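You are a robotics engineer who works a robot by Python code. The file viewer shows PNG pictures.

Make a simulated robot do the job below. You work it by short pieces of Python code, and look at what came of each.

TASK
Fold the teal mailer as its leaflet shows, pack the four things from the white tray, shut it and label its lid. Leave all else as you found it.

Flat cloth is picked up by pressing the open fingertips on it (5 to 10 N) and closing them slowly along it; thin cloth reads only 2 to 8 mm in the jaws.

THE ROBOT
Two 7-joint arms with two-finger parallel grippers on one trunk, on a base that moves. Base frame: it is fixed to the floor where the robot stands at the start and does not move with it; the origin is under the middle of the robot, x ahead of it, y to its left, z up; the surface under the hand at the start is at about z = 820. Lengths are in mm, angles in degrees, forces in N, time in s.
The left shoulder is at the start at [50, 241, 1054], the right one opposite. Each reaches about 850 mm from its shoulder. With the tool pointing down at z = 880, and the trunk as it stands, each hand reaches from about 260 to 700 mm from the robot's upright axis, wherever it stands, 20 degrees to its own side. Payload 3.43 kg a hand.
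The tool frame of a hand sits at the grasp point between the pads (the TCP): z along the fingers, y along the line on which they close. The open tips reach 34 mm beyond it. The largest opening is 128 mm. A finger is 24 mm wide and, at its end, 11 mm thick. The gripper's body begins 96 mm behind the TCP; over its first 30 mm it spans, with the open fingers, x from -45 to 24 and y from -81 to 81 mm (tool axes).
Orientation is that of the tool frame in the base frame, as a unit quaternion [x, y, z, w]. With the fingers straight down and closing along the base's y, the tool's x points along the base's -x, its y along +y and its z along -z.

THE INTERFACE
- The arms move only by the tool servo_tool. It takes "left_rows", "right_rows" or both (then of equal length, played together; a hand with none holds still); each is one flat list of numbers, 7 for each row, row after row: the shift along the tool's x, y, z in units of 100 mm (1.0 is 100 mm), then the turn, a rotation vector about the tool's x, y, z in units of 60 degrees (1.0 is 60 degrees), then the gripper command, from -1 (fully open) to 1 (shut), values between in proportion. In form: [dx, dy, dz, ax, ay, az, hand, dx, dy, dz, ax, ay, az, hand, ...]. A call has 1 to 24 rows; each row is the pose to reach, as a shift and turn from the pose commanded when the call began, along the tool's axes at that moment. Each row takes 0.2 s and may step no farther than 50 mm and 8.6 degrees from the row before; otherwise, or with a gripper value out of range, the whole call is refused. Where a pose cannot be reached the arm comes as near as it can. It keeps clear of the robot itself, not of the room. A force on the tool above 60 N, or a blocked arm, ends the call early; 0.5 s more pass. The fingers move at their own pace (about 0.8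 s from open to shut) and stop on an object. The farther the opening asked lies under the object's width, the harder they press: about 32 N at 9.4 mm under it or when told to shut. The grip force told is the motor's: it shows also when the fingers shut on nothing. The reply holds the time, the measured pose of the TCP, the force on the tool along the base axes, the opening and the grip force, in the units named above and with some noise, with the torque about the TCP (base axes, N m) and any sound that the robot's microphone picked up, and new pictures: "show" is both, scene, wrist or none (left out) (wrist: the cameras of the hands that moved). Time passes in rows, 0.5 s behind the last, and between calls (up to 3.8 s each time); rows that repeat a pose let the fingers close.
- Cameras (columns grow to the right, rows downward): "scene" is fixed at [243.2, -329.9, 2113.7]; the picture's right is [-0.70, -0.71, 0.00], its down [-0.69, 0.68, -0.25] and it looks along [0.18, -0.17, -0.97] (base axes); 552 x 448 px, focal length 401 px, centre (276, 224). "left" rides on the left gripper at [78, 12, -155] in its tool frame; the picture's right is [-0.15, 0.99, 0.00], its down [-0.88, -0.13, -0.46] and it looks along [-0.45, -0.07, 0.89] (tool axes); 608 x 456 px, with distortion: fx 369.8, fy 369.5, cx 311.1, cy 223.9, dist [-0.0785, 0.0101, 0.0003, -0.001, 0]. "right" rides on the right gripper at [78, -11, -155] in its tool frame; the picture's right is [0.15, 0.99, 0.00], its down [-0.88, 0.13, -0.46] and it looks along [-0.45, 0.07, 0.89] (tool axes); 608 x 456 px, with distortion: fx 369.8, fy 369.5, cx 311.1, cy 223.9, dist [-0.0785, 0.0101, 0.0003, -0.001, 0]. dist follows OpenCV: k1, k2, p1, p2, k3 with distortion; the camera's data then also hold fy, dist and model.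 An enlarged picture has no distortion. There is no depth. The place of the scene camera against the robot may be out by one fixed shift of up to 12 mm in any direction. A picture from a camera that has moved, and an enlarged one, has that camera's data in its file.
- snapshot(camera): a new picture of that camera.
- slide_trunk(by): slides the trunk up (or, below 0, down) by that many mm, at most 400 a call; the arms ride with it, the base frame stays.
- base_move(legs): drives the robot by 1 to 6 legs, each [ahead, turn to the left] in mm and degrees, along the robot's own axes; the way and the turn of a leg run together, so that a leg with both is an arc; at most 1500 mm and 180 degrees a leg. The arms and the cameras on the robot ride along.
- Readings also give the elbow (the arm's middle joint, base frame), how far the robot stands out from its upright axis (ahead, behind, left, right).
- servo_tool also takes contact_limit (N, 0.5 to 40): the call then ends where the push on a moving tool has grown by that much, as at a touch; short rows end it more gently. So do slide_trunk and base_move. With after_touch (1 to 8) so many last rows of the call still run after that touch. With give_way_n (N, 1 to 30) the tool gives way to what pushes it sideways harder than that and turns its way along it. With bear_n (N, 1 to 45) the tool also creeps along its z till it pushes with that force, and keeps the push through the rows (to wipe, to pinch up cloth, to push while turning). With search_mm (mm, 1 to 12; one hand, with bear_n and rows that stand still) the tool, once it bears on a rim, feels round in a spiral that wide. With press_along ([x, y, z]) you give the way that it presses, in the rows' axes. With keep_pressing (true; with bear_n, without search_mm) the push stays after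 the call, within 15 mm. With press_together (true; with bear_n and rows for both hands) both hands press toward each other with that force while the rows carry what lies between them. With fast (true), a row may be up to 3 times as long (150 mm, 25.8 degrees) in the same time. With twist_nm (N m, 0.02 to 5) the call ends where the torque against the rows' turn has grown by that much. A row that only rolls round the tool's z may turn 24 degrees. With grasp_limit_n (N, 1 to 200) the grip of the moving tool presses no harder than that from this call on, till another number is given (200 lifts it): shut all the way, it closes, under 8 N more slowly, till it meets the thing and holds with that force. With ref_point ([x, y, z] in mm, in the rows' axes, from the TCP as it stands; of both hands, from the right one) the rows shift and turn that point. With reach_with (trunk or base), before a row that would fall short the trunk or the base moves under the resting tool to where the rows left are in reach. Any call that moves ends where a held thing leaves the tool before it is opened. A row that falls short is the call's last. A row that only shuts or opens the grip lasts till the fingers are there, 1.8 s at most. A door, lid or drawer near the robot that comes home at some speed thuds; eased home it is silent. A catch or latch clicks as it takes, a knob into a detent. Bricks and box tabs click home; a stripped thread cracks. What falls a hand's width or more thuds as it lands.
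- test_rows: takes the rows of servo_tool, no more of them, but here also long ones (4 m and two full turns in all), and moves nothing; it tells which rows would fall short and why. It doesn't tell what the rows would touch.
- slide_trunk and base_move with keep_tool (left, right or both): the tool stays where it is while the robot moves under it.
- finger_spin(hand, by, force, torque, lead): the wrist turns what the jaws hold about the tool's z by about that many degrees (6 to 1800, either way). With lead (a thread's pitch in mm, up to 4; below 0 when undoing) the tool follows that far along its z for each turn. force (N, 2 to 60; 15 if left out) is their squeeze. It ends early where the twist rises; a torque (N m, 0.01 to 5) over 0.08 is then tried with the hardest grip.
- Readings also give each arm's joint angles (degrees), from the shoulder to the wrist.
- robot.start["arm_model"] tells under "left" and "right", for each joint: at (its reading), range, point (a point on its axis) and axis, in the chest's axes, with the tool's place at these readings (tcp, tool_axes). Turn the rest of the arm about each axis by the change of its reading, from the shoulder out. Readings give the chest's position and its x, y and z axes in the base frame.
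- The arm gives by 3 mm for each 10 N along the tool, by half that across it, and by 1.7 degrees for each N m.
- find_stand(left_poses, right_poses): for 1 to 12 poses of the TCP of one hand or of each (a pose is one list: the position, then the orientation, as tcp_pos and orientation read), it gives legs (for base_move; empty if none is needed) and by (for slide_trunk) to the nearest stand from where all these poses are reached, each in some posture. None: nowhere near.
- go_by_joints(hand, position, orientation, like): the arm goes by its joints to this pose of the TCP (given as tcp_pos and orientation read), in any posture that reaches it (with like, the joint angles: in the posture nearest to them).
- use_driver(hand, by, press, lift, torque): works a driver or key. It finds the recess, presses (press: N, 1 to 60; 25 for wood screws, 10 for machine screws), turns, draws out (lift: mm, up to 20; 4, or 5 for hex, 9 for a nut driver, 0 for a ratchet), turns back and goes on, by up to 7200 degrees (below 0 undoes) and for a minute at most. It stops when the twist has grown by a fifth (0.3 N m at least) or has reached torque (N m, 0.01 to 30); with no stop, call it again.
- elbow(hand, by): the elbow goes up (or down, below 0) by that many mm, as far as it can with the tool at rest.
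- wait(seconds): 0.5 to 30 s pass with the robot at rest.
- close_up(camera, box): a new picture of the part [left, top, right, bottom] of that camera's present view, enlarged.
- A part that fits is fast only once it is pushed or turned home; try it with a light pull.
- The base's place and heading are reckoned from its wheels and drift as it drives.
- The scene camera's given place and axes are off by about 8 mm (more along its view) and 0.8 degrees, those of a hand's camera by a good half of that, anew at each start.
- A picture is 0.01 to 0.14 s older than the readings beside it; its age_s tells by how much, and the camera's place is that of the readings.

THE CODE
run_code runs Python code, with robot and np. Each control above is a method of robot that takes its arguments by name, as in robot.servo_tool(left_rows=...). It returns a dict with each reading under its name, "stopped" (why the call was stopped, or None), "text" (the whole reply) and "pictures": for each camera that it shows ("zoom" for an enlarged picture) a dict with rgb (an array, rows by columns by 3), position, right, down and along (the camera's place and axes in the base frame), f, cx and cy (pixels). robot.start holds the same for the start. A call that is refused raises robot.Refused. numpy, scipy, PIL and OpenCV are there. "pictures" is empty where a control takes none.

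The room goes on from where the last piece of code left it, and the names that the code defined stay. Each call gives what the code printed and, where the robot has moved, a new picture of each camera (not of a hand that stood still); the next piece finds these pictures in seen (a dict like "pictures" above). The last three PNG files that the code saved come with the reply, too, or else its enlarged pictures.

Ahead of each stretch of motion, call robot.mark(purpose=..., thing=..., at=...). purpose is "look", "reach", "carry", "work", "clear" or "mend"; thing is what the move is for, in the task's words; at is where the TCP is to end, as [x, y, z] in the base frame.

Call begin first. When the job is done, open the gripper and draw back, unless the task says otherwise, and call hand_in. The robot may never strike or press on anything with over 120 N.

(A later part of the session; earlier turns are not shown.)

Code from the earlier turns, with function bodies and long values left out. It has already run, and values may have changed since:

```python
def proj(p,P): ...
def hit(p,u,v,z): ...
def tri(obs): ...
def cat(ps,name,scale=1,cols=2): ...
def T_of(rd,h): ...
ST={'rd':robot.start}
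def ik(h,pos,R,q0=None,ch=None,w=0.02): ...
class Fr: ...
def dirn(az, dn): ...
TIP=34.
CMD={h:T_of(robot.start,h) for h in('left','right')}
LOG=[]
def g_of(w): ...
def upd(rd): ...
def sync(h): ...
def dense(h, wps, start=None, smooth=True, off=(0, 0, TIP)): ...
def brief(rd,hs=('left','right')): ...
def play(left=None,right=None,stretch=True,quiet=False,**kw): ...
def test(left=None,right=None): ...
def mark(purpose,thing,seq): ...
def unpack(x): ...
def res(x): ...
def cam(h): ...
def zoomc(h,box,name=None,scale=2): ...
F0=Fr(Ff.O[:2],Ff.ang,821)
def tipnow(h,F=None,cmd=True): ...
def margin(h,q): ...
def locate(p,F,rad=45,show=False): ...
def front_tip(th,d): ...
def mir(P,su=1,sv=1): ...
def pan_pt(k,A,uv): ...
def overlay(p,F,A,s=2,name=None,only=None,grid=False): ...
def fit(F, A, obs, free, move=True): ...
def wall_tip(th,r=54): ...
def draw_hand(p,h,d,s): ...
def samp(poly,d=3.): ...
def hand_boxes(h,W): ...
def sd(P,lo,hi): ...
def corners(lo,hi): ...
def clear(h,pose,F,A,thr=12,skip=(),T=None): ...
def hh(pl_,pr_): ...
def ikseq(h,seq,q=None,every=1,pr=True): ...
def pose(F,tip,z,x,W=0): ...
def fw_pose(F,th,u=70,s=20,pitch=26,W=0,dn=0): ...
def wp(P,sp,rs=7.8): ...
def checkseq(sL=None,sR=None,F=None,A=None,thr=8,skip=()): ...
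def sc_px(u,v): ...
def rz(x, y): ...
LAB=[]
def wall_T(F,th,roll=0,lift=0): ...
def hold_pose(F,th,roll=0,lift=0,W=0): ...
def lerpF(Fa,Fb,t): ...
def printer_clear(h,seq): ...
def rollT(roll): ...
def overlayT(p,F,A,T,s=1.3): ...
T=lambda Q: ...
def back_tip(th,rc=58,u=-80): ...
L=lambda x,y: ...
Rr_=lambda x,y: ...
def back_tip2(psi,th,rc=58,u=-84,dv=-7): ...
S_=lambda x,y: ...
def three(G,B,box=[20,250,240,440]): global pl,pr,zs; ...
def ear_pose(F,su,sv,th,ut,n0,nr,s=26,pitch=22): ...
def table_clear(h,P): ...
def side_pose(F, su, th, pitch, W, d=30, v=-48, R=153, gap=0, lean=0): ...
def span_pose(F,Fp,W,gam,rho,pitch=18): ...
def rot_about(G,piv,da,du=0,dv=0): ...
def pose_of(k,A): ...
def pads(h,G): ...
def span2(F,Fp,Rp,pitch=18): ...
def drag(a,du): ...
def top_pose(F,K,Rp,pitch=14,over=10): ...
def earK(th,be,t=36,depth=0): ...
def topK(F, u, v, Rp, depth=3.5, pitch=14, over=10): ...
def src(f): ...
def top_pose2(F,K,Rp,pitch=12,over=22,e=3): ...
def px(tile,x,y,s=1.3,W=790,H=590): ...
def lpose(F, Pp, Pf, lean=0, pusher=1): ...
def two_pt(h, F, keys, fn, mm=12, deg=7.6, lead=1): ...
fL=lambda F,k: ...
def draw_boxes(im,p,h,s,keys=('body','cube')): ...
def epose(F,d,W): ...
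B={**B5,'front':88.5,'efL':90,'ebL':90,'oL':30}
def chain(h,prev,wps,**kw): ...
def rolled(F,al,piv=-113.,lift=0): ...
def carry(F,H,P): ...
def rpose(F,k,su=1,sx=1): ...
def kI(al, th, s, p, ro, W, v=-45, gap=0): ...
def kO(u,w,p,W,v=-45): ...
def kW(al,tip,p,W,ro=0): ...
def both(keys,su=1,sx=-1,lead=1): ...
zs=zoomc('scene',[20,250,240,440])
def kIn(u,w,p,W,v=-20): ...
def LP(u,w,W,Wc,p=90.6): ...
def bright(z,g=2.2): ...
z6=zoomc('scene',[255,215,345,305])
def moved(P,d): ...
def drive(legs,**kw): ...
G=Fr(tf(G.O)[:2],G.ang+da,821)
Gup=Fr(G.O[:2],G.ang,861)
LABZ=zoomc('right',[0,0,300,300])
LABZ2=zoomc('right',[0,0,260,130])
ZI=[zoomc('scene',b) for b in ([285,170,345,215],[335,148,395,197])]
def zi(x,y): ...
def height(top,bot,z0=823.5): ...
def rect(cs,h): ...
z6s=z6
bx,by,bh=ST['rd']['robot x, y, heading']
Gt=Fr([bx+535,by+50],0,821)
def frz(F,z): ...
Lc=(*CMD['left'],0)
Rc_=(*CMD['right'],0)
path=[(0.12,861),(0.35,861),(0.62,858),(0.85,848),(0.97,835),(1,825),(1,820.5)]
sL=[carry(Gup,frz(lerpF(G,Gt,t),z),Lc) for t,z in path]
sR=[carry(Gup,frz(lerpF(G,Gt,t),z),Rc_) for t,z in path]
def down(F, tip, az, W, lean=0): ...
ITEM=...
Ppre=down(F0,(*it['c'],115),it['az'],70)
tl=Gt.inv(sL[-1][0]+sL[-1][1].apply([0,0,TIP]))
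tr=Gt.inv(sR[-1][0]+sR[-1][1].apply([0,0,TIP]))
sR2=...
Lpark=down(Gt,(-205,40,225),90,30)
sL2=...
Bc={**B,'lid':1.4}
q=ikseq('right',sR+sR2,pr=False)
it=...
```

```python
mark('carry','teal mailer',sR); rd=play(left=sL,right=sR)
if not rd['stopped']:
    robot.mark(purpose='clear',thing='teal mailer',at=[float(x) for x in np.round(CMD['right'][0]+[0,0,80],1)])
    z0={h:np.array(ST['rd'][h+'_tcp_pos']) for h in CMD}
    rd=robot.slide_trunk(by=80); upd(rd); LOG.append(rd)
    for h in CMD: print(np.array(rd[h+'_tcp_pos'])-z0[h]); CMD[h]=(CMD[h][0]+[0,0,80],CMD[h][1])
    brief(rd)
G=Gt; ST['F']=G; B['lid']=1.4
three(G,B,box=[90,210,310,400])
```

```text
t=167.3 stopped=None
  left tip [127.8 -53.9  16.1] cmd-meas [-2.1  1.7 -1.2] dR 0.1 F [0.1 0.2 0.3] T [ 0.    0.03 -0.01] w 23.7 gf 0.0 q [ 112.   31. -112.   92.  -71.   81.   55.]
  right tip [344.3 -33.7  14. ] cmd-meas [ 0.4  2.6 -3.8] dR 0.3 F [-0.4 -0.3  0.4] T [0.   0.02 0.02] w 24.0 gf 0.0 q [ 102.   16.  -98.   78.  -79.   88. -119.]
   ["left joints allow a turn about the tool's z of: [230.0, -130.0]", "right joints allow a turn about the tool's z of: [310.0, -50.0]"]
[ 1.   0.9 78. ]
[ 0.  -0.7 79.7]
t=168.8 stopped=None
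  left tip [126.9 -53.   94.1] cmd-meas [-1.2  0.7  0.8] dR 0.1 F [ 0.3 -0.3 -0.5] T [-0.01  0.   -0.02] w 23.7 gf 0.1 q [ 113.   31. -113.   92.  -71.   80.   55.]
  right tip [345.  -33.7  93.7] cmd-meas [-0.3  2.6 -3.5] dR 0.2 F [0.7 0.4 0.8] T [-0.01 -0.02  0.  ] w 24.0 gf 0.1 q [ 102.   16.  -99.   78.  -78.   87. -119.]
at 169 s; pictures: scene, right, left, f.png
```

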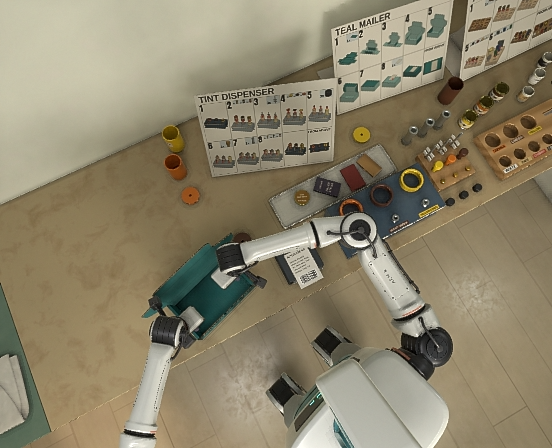

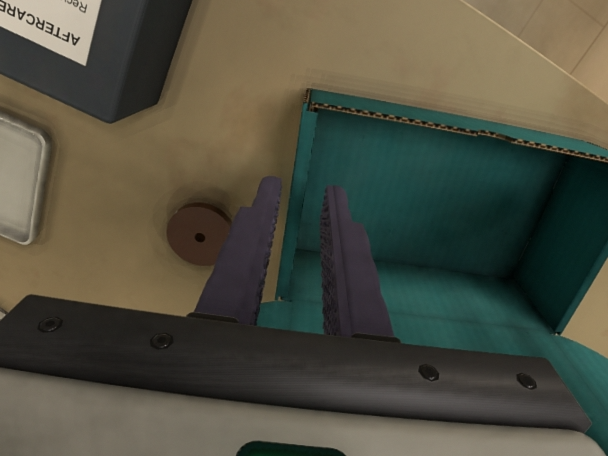

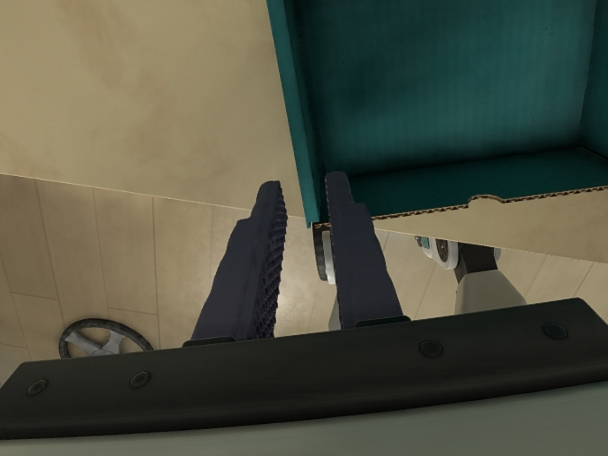

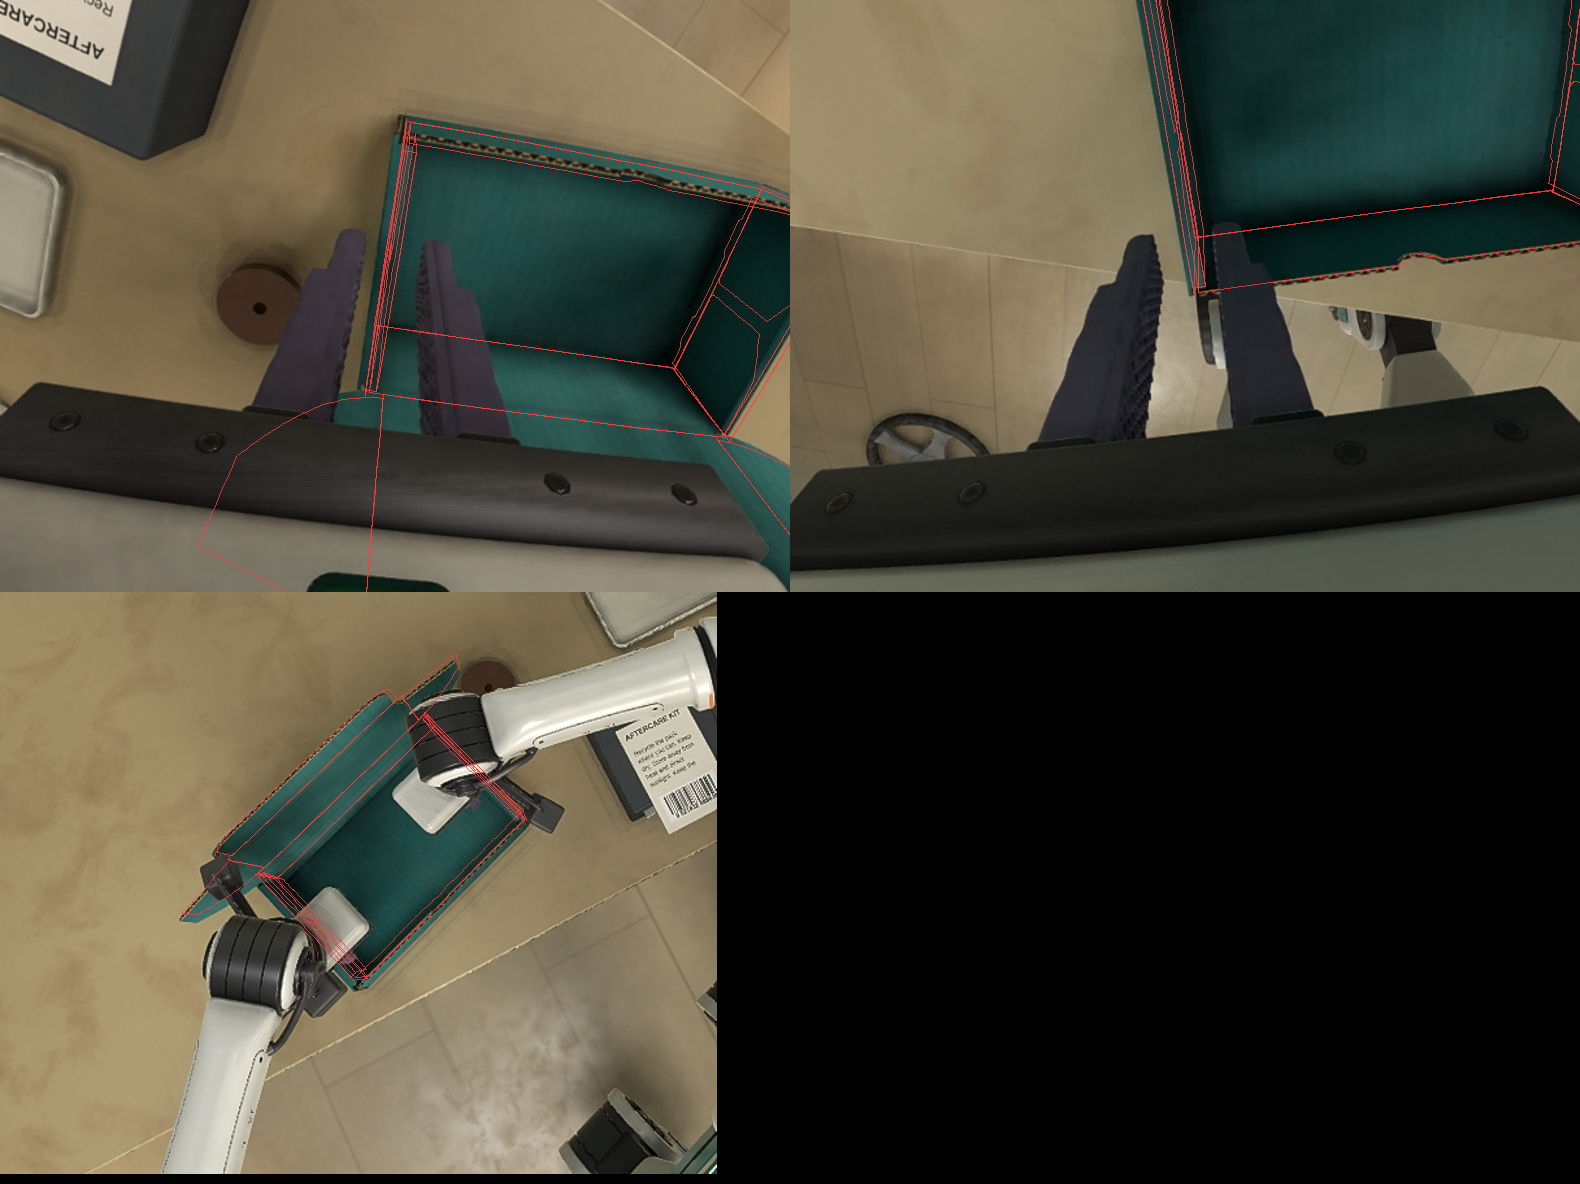

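```python
sync('left');sync('right')
for k,az in (('filler',313.8),('pad',360),('block',342.4),('tin',342)): ITEM[k]['az']=az
it=ITEM['filler']; Ppre=down(F0,(*it['c'],105),it['az'],66,-12); print(G.inv(F0.P(*it['c'],0)))
p0,R0=CMD['right']
sR=dense('right',[(G.P(165,-25,116),down(G,(0,0,0),196,0,-1)[1],30,35,8.2),(G.P(330,-30,138),down(G,(0,0,0),258,0,-6)[1],50,45,8.2),wp(Ppre,42,8.2)])
Lpark=down(G,(-240,-15,150),15,26)
sL=dense('left',[(G.P(-140,-41,112),CMD['left'][1],24,25),wp(Lpark,25)])
print(len(sR),len(sL)); ikseq('right',sR); ikseq('left',sL)
for h,S in(('left',sL),('right',sR)):
    for i,s in enumerate(S):
        c=clear(h,s,G,B,14)
        if c: print(h,i,c[:3])
q=ikseq('right',sR,pr=False)
for k,it in ITEM.items():
    for w in (120,5):
        P=down(F0,(*it['c'],w),it['az'],70,-12); qq,e,_=ik('right',P[0],P[1],q); print(k,w,qq.round(0),round(e,1))
for u in (-52,52):
    P=down(G,(u,-9,5),0,62,-12); print(ik('right',P[0],P[1],q)[0].round(),clear('right',P,G,B,25)[4:],hh(Lpark,down(G,(u,-9,110),0,62,-12)))
r=test(left=sL,right=sR)
if 'every row' in r['text']:
    mark('reach','filler sticks',sR); rd=play(left=sL,right=sR,stretch=False)
    TP=cam('right'); za=zoomc('right',[170,60,450,270]); zb=zoomc('right',[360,60,608,300])
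    cat([overlay(z,G,B,1.3,only=[]) for z in (TP,za,zb)],'f.png')
```

```text
[510.7480078  -12.63360286   0.        ]
19 6
right n 19 worst err 0.0 min margin 24 end [ 111.   69. -109.   81.  -79.   81.  -18.] elbow [  97. -839. 1174.] wrist [ 395. -803. 1190.]
left n 6 worst err 0.0 min margin 25 end [ 117.   45. -112.   83.  -71.   90.   20.] elbow [ 184.  130. 1232.] wrist [ 442.  -26. 1241.]
filler 120 [ 113.   68. -108.   80.  -79.   83.  -18.] 0.0
filler 5 [ 101.   69. -113.   81.  -80.   67.  -18.] 0.0
pad 120 [ 116.   77. -109.   83.  -90.   86.   23.] 0.0
pad 5 [ 104.   78. -115.   84.  -91.   68.   25.] 0.0
block 120 [ 115.   78. -109.   67.  -85.   86.  -11.] 0.0
block 5 [ 102.   78. -114.   68.  -80.   68.  -12.] 0.0
tin 120 [ 113.   57. -110.   86.  -83.   80.   27.] 0.0
tin 5 [ 100.   57. -113.   87.  -90.   66.   30.] 0.0
[  96.  -11. -108.   62.  -87.   72.   73.] [(5.0, 'fin-', 'iL'), (5.0, 'fin-', 'sL'), (8.8, 'fin-', 'efL'), (11.0, 'fin-', 'oL'), (11.0, 'tip-', 'iL'), (13.8, 'fin-', 'ebL'), (14.8, 'tip-', 'efL'), (14.9, 'tip-', 'ebL'), (15.3, 'cam', 'lid'), (17.0, 'tip-', 'oL'), (17.1, 'cam', 'tuck')] (51, 'body', 'body')
[  97.    9. -107.   83.  -93.   72.   75.] [(5.0, 'fin+', 'iR'), (5.0, 'fin+', 'sR'), (8.8, 'fin+', 'efR'), (11.0, 'fin+', 'oR'), (11.0, 'tip+', 'iR'), (13.8, 'fin+', 'ebR'), (14.8, 'tip+', 'efR'), (14.9, 'tip+', 'ebR'), (15.3, 'cam', 'lid'), (17.0, 'tip+', 'oR'), (17.1, 'cam', 'tuck')] (154, 'body', 'body')
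every row is in reach
t=173.1 stopped=None
  left tip [-237.8  -14.6  149.6] cmd-meas [-2.1 -0.3  0.4] dR 0.2 F [ 0.4 -0.1 -0.2] T [ 0.04  0.02 -0.01] w 25.6 gf 0.0 q [ 117.   44. -112.   83.  -71.   90.   20.]
  right tip [510.3 -13.7 108.1] cmd-meas [ 0.5  1.2 -3. ] dR 0.3 F [ 0.   0.6 -0.4] T [ 0.   -0.02  0.01] w 66.1 gf 0.0 q [ 109.   70. -105.   81.  -81.   82.  -17.]
   ["left joints allow a turn about the tool's z of: [190.0, -160.0]", "right joints allow a turn about the tool's z of: [190.0, -150.0]"]
at 173 s; pictures: scene, right, left, f.png
```

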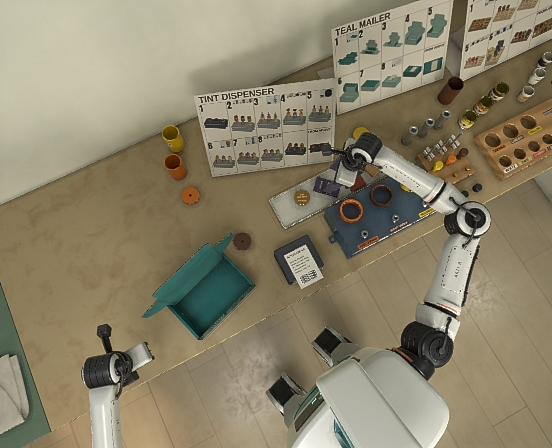

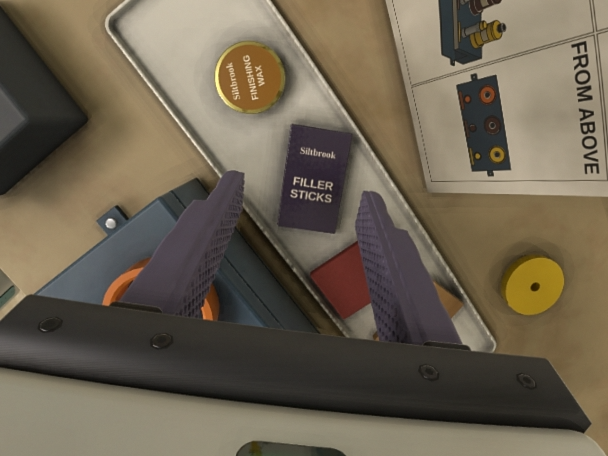

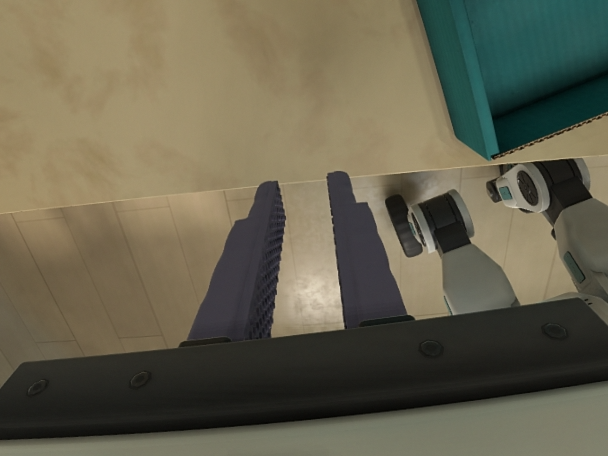

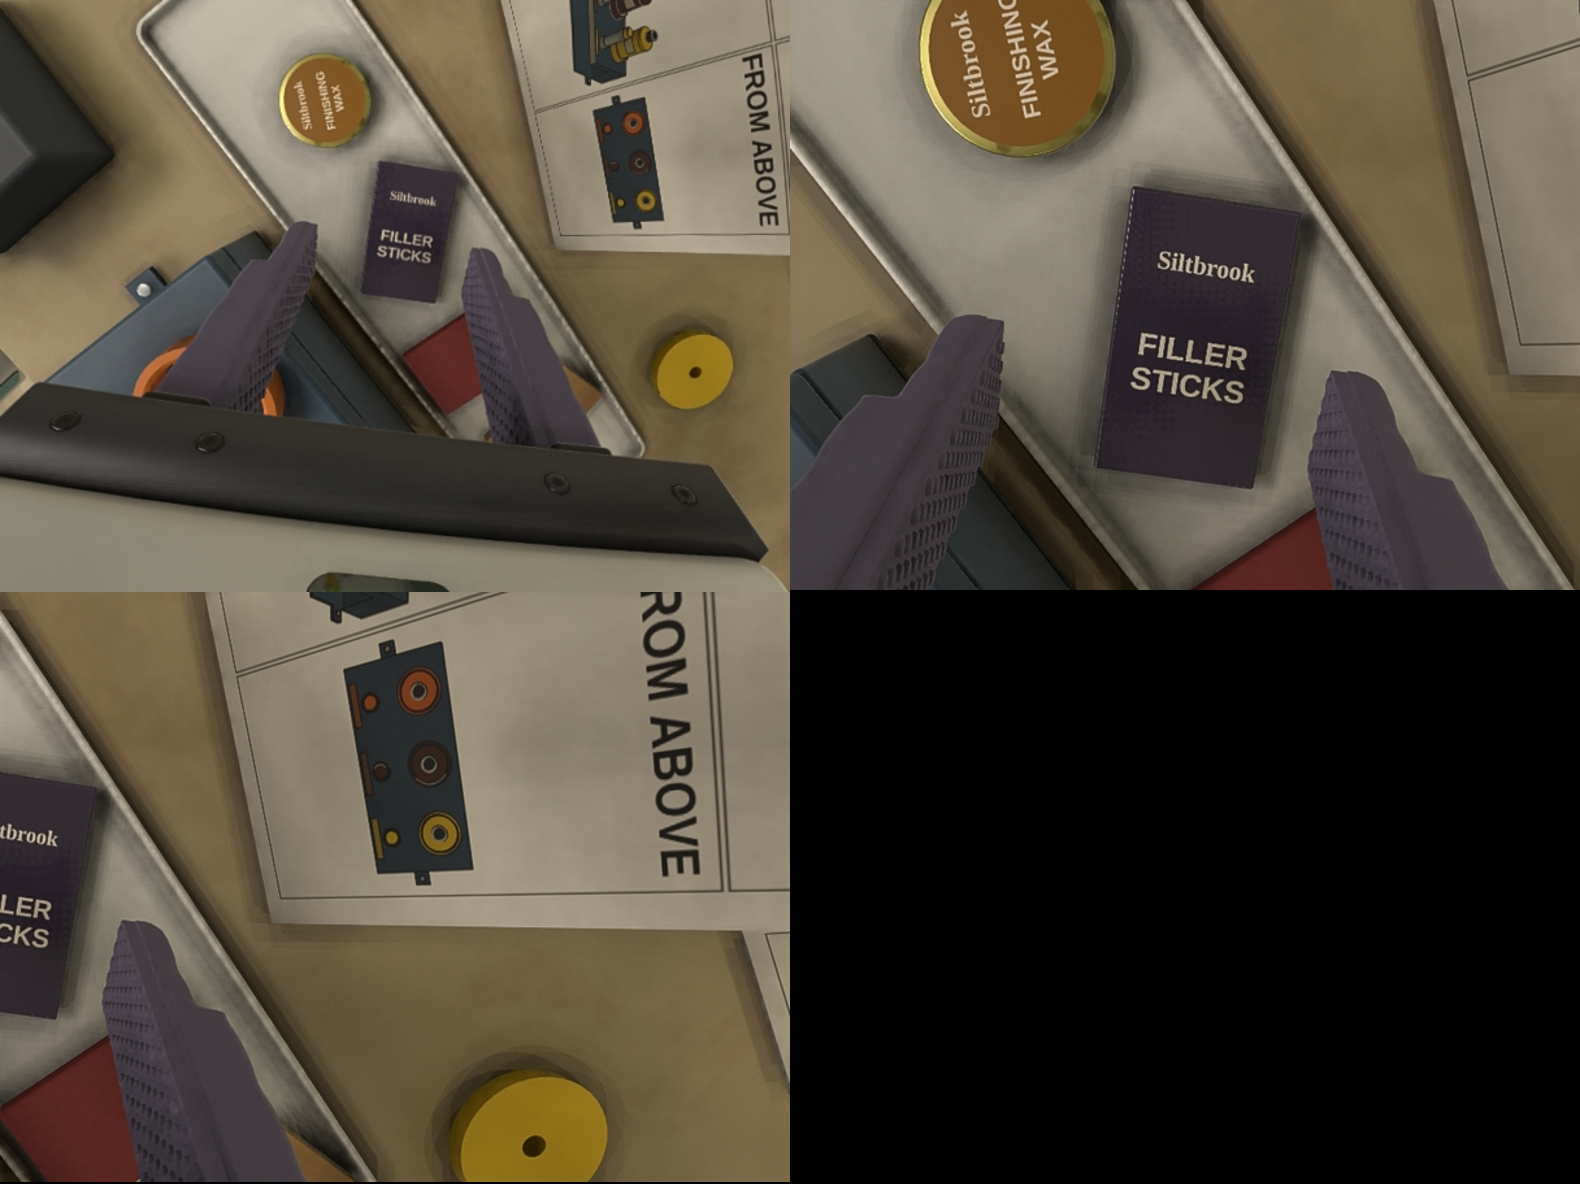

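```python
cs=[px(1,*c) for c in [(1133,186),(1301,212),(1253,488),(1097,467)]]
for h in (10,15,20,25):
    P=np.array([F0.inv(hit(za,*c,821+h)) for c in cs]); d=np.roll(P,-1,0)-P
    Q=np.array([F0.inv(hit(*zi(*c),821+h)) for c in [(381,290),(431,113),(751,203),(703,379)]]); e=np.roll(Q,-1,0)-Q
    print(h,P.mean(0).round(1),np.linalg.norm(d,axis=1).round(1),np.degrees(np.arctan2(d[:,0],d[:,1])).round(1),'scene',Q.mean(0).round(1),np.linalg.norm(e,axis=1).round(1))
zt=zoomc('right',[200,30,305,125]); cat([overlay(zt,G,B,1.3,only=[])],'f.png')
for h in (15,20,25): print([F0.inv(hit(za,*px(1,*c),821+h)).round(1) for c in [(920,55),(1116,55),(1020,156)]])
```

```text
10 [658.2 148.8  10. ] [50.  85.6 49.6 85.7] [  43.5  133.6 -136.6  -46.6] scene [652.8 144.   10. ] [49.6 84.  49.  83.7]
15 [657.5 149.1  15. ] [49.2 84.3 48.8 84.3] [  43.5  133.6 -136.6  -46.6] scene [651.4 142.7  15. ] [49.4 83.7 48.8 83.4]
20 [656.8 149.3  20. ] [48.3 82.9 48.  82.9] [  43.5  133.6 -136.6  -46.6] scene [650.  141.4  20. ] [49.2 83.4 48.6 83. ]
25 [656.1 149.6  25. ] [47.5 81.5 47.2 81.5] [  43.5  133.6 -136.6  -46.6] scene [648.5 140.1  25. ] [49.  83.  48.4 82.7]
[array([547.9, 132.5,  15. ]), array([578.8, 177. ,  15. ]), array([584.9, 138.8,  15. ])]
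[array([549., 133.,  20.]), array([579.4, 176.8,  20. ]), array([585.4, 139.2,  20. ])]
[array([550.1, 133.6,  25. ]), array([580. , 176.6,  25. ]), array([586. , 139.7,  25. ])]
at 173 s; pictures: f.png
```

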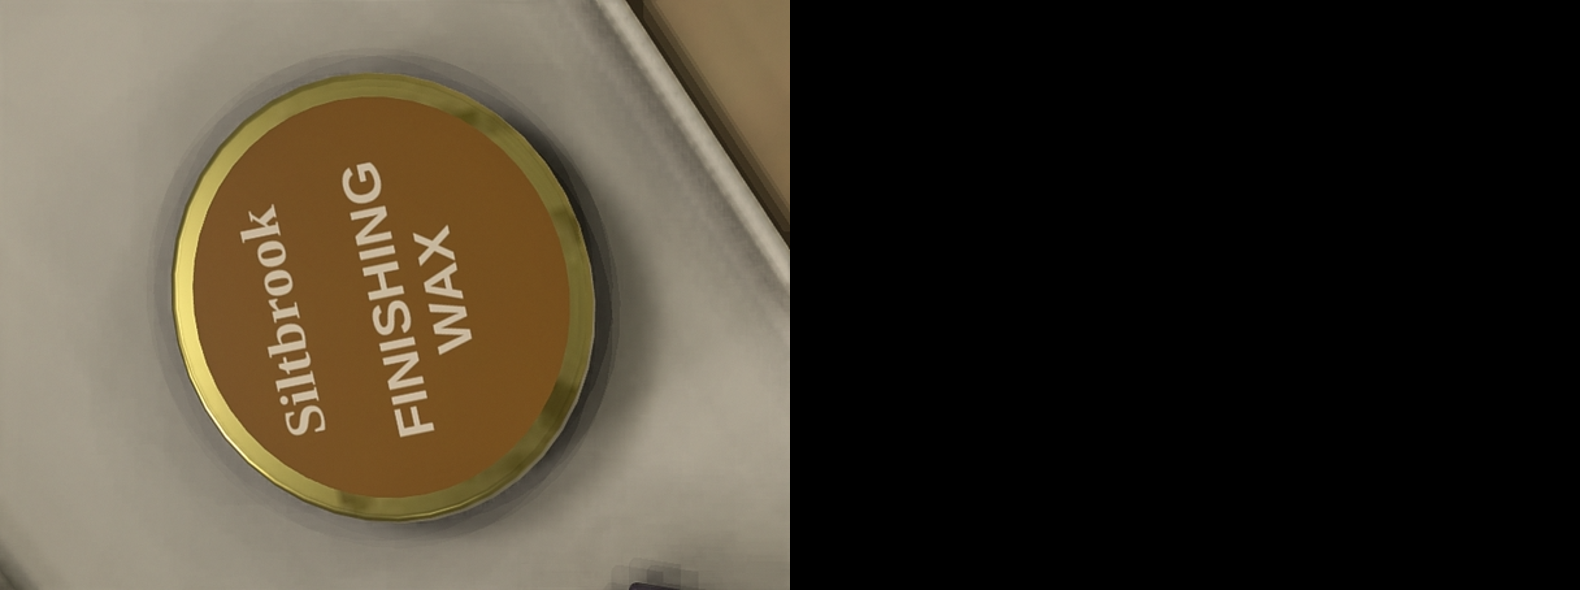

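```python
DR=np.array([6.8,7.1])
def off_now(h): 
    p,R=T_of(ST['rd'],h); return CMD[h][0]-p
def addo(P,o): return (P[0]+o,P[1],P[2])
def pick(name,it,wt,Wo):
    o=off_now('right')
    Pg=addo(down(F0,(*it['c'],wt),it['az'],Wo,-12),o); Pm=addo(down(F0,(*it['c'],wt+22),it['az'],Wo,-12),o)
    s=dense('right',[wp(Pm,32),wp(Pg,12)]); s+=[(Pg[0],Pg[1],0)]
    mark('reach',name,s); rd=play(right=s,grasp_limit_n=14); print('tip F0',tipnow('right',F0,False).round(1)); return rd,o
def place(name,it,o,uv,wt,az=0):
    c=G.inv(F0.P(*it['c'],0)); a0=(it['az']+17.94+180)%360-180
    W_=[wp(addo(down(G,(c[0],c[1],36),a0,0,-12),o),22),wp(addo(down(G,(c[0]-45,c[1]*0.9,92),a0*0.9,0,-12),o),38),wp(down(G,(190,uv[1]-4,116),az+a0*0.15,0,-12),46),wp(down(G,(uv[0]+14,uv[1],104),az,0,-12),42),wp(down(G,(uv[0],uv[1],66),az,0,-12),30),wp(down(G,(uv[0],uv[1],wt+14),az,0,-12),26),wp(down(G,(uv[0],uv[1],wt),az,0,-12),9)]
    s=dense('right',W_); cl=min([c_ for p_ in s for c_ in clear('right',(p_[0],p_[1],it['w']),G,B,40,skip=('floor',)) if c_[2]!='table']); print(len(s),cl)
    mark('carry',name,s); rd=play(right=s); print('tip G',tipnow('right',G,False).round(1)); return rd
def leave(name,it,nxt,nit,uv,wt):
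    Wr=it['w']+10; s=[(*CMD['right'],Wr)]
    c=G.inv(F0.P(*nit['c'],0)); a0=(nit['az']+17.94+180)%360-180
    s+=chain('right',s,[wp(down(G,(uv[0],uv[1],62),0,Wr,-12),30),wp(down(G,(uv[0]+22,uv[1]-2,106),0,Wr,-12),36),wp(down(G,(200,uv[1]-6,118),a0*0.1,Wr,-12),46),wp(down(F0,(*nit['c'],100),nit['az'],nit['w']+13,-12),46)])
    print(len(s),min([c_ for p_ in s for c_ in clear('right',p_,G,B,40,skip=('floor',)) if c_[2]!='table']))
    mark('reach',nxt,s); return play(right=s)
ITEM['filler'].update(c=(657.2,149.2),az=313.5); ITEM['tin'].update(c=(564.3,155))
for k in ('pad','block'): ITEM[k]['c']=tuple(np.array(ITEM[k]['c'])+DR+[0.8,0.6])
it=ITEM['filler']
rd,o=pick('filler sticks',it,8.5,62)
if 44<rd['right_gripper_width']<52 and not rd['stopped']:
    rd=place('filler sticks',it,o,(48,-9),7)
    pa=cam('right'); cat([overlay(pa,G,B,1.3)],'f.png')
```

```text
t=175.8 stopped=None
  left tip [-237.8  -14.5  149.5] cmd-meas [-2.1 -0.4  0.5] dR 0.2 F [ 0.5 -0.7  0.1] T [ 0.04 -0.02 -0.01] w 25.6 gf 0.1 q [ 117.   44. -112.   83.  -71.   90.   20.]
  right tip [520.3  -6.2   8.1] cmd-meas [-0.   0.  -2.6] dR 0.7 F [ 0.5 -0.6  0.4] T [ 0.    0.03 -0.02] w 49.2 gf 11.9 q [  99.   68. -110.   78.  -80.   67.  -21.]
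   ["right joints allow a turn about the tool's z of: [190.0, -150.0]"]
tip F0 [657.5 150.8   8.1]
18 (13.4, 'cam', 'tuck')
t=179.9 stopped=None
  left tip [-237.9  -14.5  149.4] cmd-meas [-2.  -0.4  0.6] dR 0.2 F [0.1 1.  0. ] T [-0.01  0.01  0.01] w 25.6 gf 0.1 q [ 117.   44. -112.   83.  -71.   90.   20.]
  right tip [49.2 -7.9  6.3] cmd-meas [-1.  -0.9  0.8] dR 0.5 F [-0.2 -0.8 -0.4] T [-0.02  0.01 -0.01] w 49.4 gf 12.3 q [ 100.    7. -111.   82.  -90.   69.   75.]
   ["right joints allow a turn about the tool's z of: [90.0, -240.0]"]
tip G [49.2 -7.9  6.3]
at 180 s; pictures: scene, right, f.png
```

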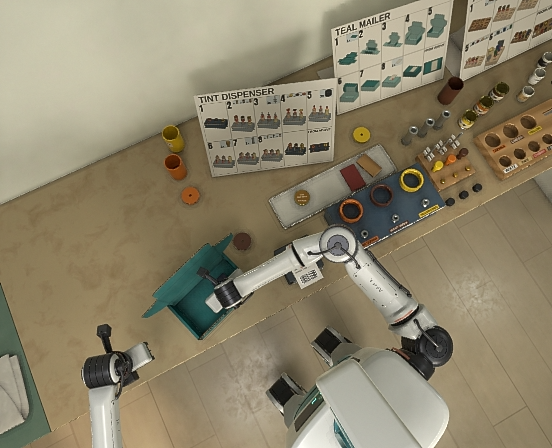

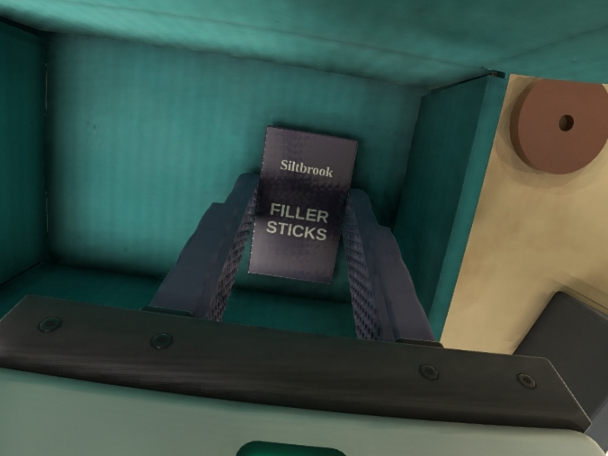

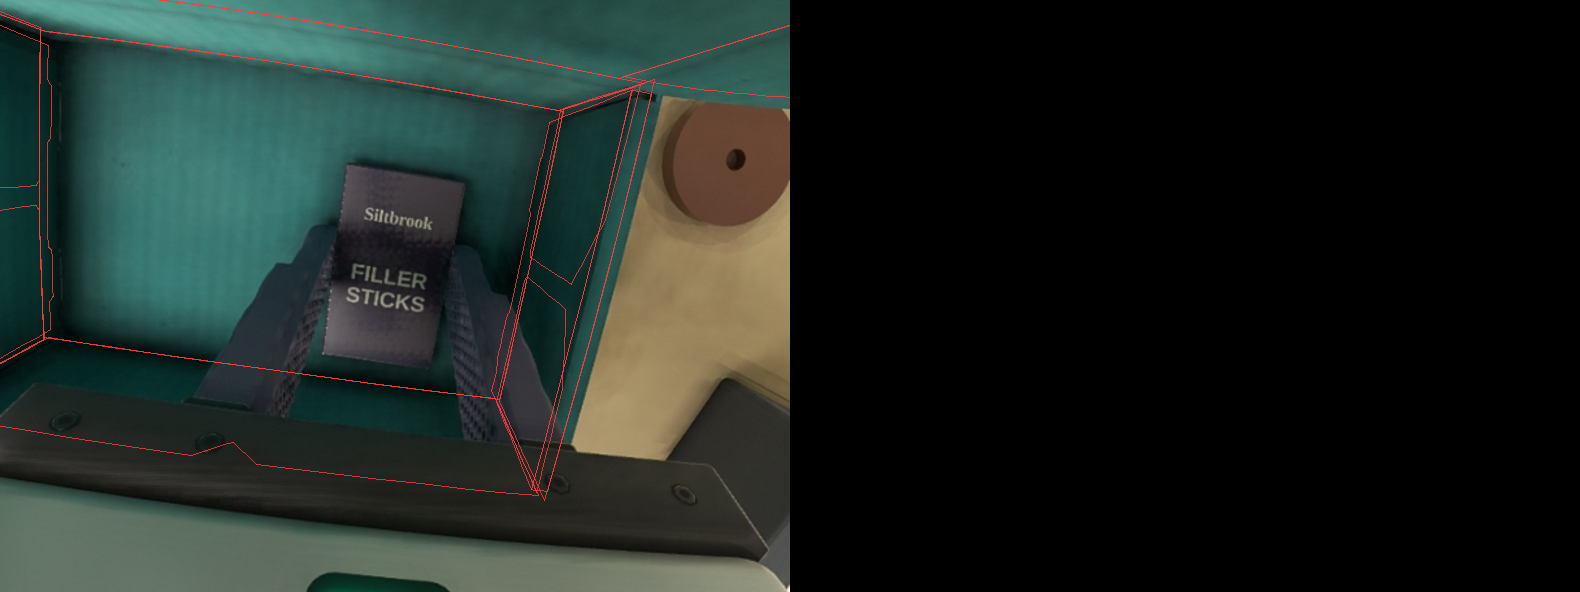

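```python
def leave(name,it,nxt,nit,uv,dz=0):
    Wr=it['w']+10; s=[(CMD['right'][0]+[0,0,dz],CMD['right'][1],0)] if dz else []; s+=[(CMD['right'][0]+[0,0,dz],CMD['right'][1],Wr)]
    c=G.inv(F0.P(*nit['c'],0)); a0=(nit['az']+17.94+180)%360-180
    s+=chain('right',s,[wp(down(G,(uv[0],uv[1],62),0,Wr,-12),30),wp(down(G,(uv[0]+22,uv[1]-2,106),0,Wr,-12),36),wp(down(G,(200,uv[1]-6,118),a0*0.1,Wr,-12),46),wp(down(F0,(*nit['c'],100),nit['az'],nit['w']+13,-12),46)])
    print(len(s),min([c_ for p_ in s for c_ in clear('right',p_,G,B,40,skip=('floor',)) if c_[2]!='table']))
    mark('reach',nxt,s); return play(right=s)
G=G.shifted(0.7,-2.5,0); ST['F']=G
rd=leave('filler sticks',ITEM['filler'],'red pad',ITEM['pad'],(47.3,-8),-1.5)
def look_item():
    global TP,za,zs
    TP=cam('right'); za=zoomc('right',[190,70,450,270]); zs=zoomc('scene',[150,230,270,345])
    cat([overlay(TP,G,B,1.3,only=[]),overlay(za,G,B,1.3,only=[]),overlay(zs,G,B,1.3,only=[])],'f.png')
look_item()
```

```text
19 (11.2, 'fin+', 'iR')
t=184.8 stopped=None
  left tip [-238.5  -12.   149.5] cmd-meas [-2.1 -0.4  0.5] dR 0.2 F [0.2 0.1 0.6] T [-0.03 -0.01 -0.02] w 25.6 gf 0.0 q [ 117.   44. -112.   83.  -71.   90.   20.]
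  right tip [606.7 -41.6 100.7] cmd-meas [-0.4 -1.1 -0.6] dR 0.2 F [-0.4  0.2  0.1] T [-0.01 -0.01 -0.01] w 71.3 gf 0.1 q [ 117.   76. -114.   81.  -89.   82.   22.]
   ["right joints allow a turn about the tool's z of: [150.0, -190.0]"]
at 185 s; pictures: scene, right, f.png
```

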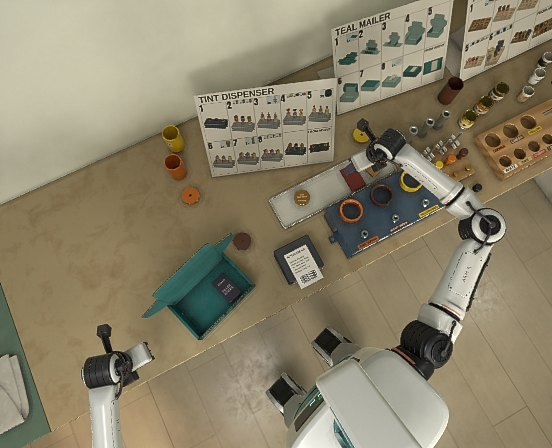

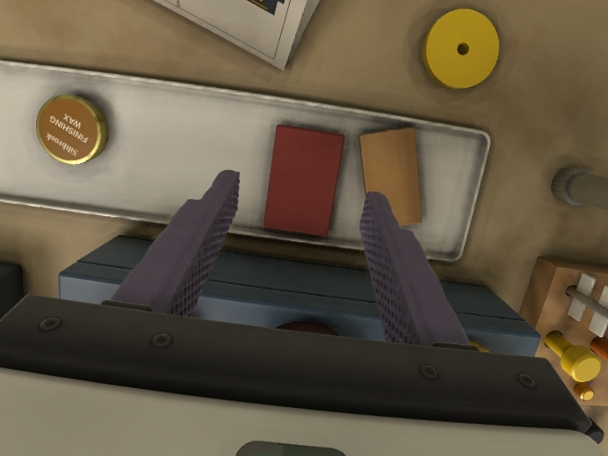

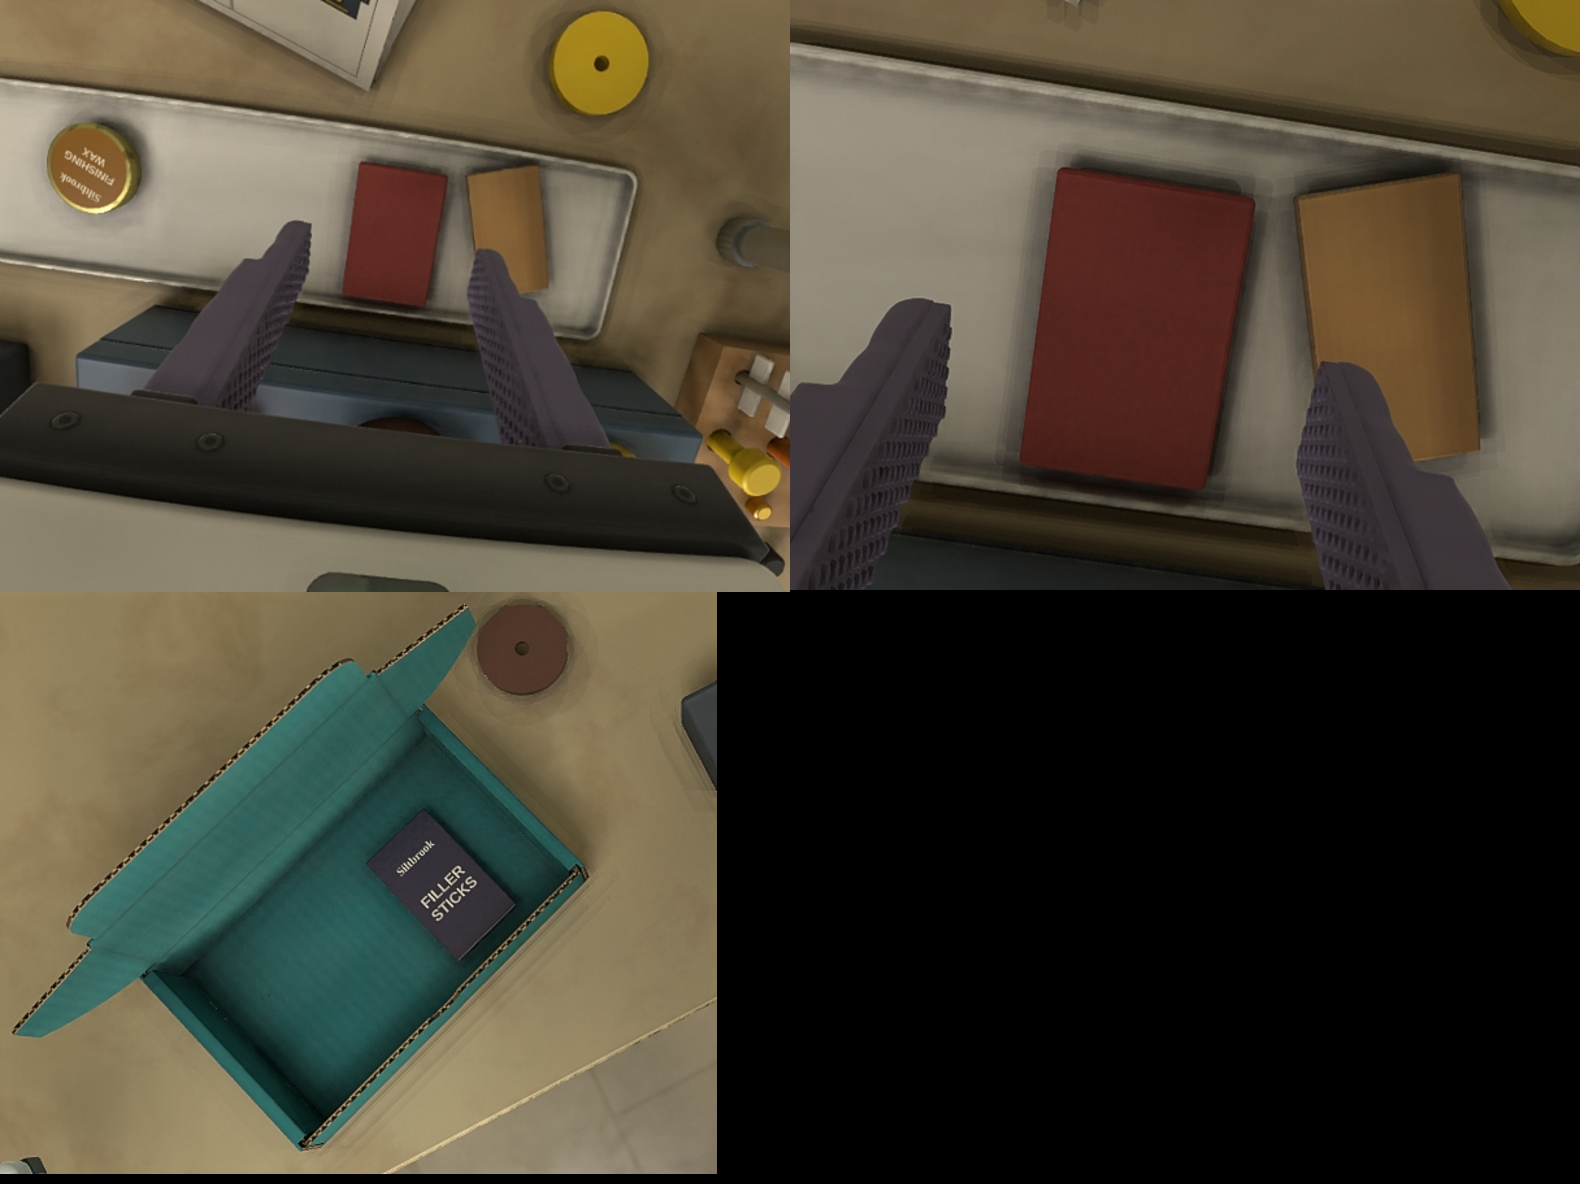

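```python
for cs in ([(1058,174),(1254,204),(1206,489),(1020,463)],[(1299,199),(1458,177),(1479,450)]):
    for h in (11,15):
        P=np.array([F0.inv(hit(za,*px(1,*c),821+h)) for c in cs]); d=np.roll(P,-1,0)-P
        print(h,((P[0]+P[2])/2).round(1),P.round(0)[:,:2].tolist(),np.linalg.norm(d,axis=1).round(1),np.degrees(np.arctan2(d[:,0],d[:,1])).round(1))
print(ITEM)
for h in (85,90,100): print(F0.inv(hit(TP,78/1.3,355/1.3,821+h)).round(0))
print(F0.inv(hit(TP,155/1.3,306/1.3,821)).round(0),F0.inv(hit(TP,400/1.3,421/1.3,821+110)).round(0))
```

```text
11 [752.2 138.8  11. ] [[725.0, 180.0], [779.0, 180.0], [780.0, 98.0], [725.0, 98.0]] [54.1 82.4 54.8 82.2] [ 8.950e+01  1.796e+02 -9.030e+01  1.000e-01]
15 [752.1 139.4  15. ] [[725.0, 180.0], [778.0, 180.0], [779.0, 99.0], [725.0, 99.0]] [53.3 81.3 54.1 81.1] [ 8.950e+01  1.796e+02 -9.030e+01  1.000e-01]
11 [823.8 152.5  11. ] [[791.0, 184.0], [833.0, 196.0], [857.0, 122.0]] [43.9 78.2 90.4] [ 73.4 162.3 -46.7]
15 [822.7 152.9  15. ] [[790.0, 183.0], [832.0, 196.0], [855.0, 122.0]] [43.3 77.2 89.2] [ 73.4 162.3 -46.7]
{'filler': {'c': (657.2, 149.2), 'az': 313.5, 'w': 49, 'h': 13}, 'pad': {'c': (np.float64(751.8999999999999), np.float64(140.29999999999998)), 'az': 360, 'w': 53, 'h': 11}, 'block': {'c': (np.float64(823.4999999999999), np.float64(153.6)), 'az': 342.4, 'w': 44.5, 'h': 9}, 'tin': {'c': (564.3, 155), 'az': 342, 'w': 53, 'h': 15}}
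[599.  66.  85.]
[602.  69.  90.]
[608.  74. 100.]
[599.  67.   0.] [765.  69. 110.]
at 185 s; pictures: none, as the robot has not moved
```

```python
ITEM['pad'].update(c=(752.2,139.6),az=359.8); ITEM['block'].update(c=(824,152.5),az=342.4)
it=ITEM['pad']
rd,o=pick('red pad',it,6.8,65)
if 47<rd['right_gripper_width']<56 and not rd['stopped']:
    wt=tipnow('right',F0,False)[2]
    rd=place('red pad',it,o,(-47,-8),wt+0.2)
    pa=cam('right')
    if not rd['stopped'] and rd['right_gripper_width']>47:
        rd=leave('red pad',it,'brown block',ITEM['block'],(-47,-8))
        look_item(); cat([overlay(pa,G,B,1.3)],'g.png')
```

```text
t=187.3 stopped=None
  left tip [-238.5  -12.   149.5] cmd-meas [-2.1 -0.4  0.5] dR 0.2 F [-0.5 -0.5  0.5] T [-0.01 -0.01 -0.04] w 25.6 gf 0.1 q [ 117.   44. -112.   83.  -71.   90.   20.]
  right tip [605.5 -45.1   5.8] cmd-meas [0.4 0.6 0.4] dR 0.5 F [-0.3 -0.5  0.1] T [ 0.   -0.01  0.02] w 54.2 gf 12.1 q [ 105.   77. -117.   83.  -90.   67.   23.]
   ["right joints allow a turn about the tool's z of: [140.0, -190.0]"]
tip F0 [752.  137.9   5.8]
23 (12.6, 'cam', 'tuck')
t=192.3 stopped=None
  left tip [-238.5  -12.2  149.7] cmd-meas [-2.1 -0.2  0.3] dR 0.2 F [0.2 0.3 0.1] T [ 0.01  0.01 -0.02] w 25.6 gf 0.1 q [ 117.   44. -112.   83.  -71.   90.   20.]
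  right tip [-45.8  -6.    5.1] cmd-meas [-1.1 -1.7  1. ] dR 0.5 F [0.  0.8 1.3] T [0.02 0.02 0.04] w 54.2 gf 11.5 q [  97.   -9. -110.   64.  -87.   71.   74.]
   ["right joints allow a turn about the tool's z of: [100.0, -240.0]"]
tip G [-45.8  -6.    5.1]
22 (9.5, 'fin-', 'iL')
t=197.8 stopped=None
  left tip [-238.6  -12.   149.5] cmd-meas [-2.  -0.4  0.5] dR 0.2 F [0.  0.3 0.1] T [ 0.   -0.02  0.01] w 25.6 gf 0.0 q [ 117.   44. -112.   83.  -71.   90.   20.]
  right tip [677.3 -52.3 101. ] cmd-meas [ 1.3 -0.9 -0.9] dR 0.5 F [ 0.2 -0.1  0.2] T [-0.01  0.    0.  ] w 58.7 gf 0.1 q [ 115.   77. -112.   65.  -83.   82.  -13.]
   ["right joints allow a turn about the tool's z of: [180.0, -160.0]"]
at 198 s; pictures: scene, right, f.png, g.png
```

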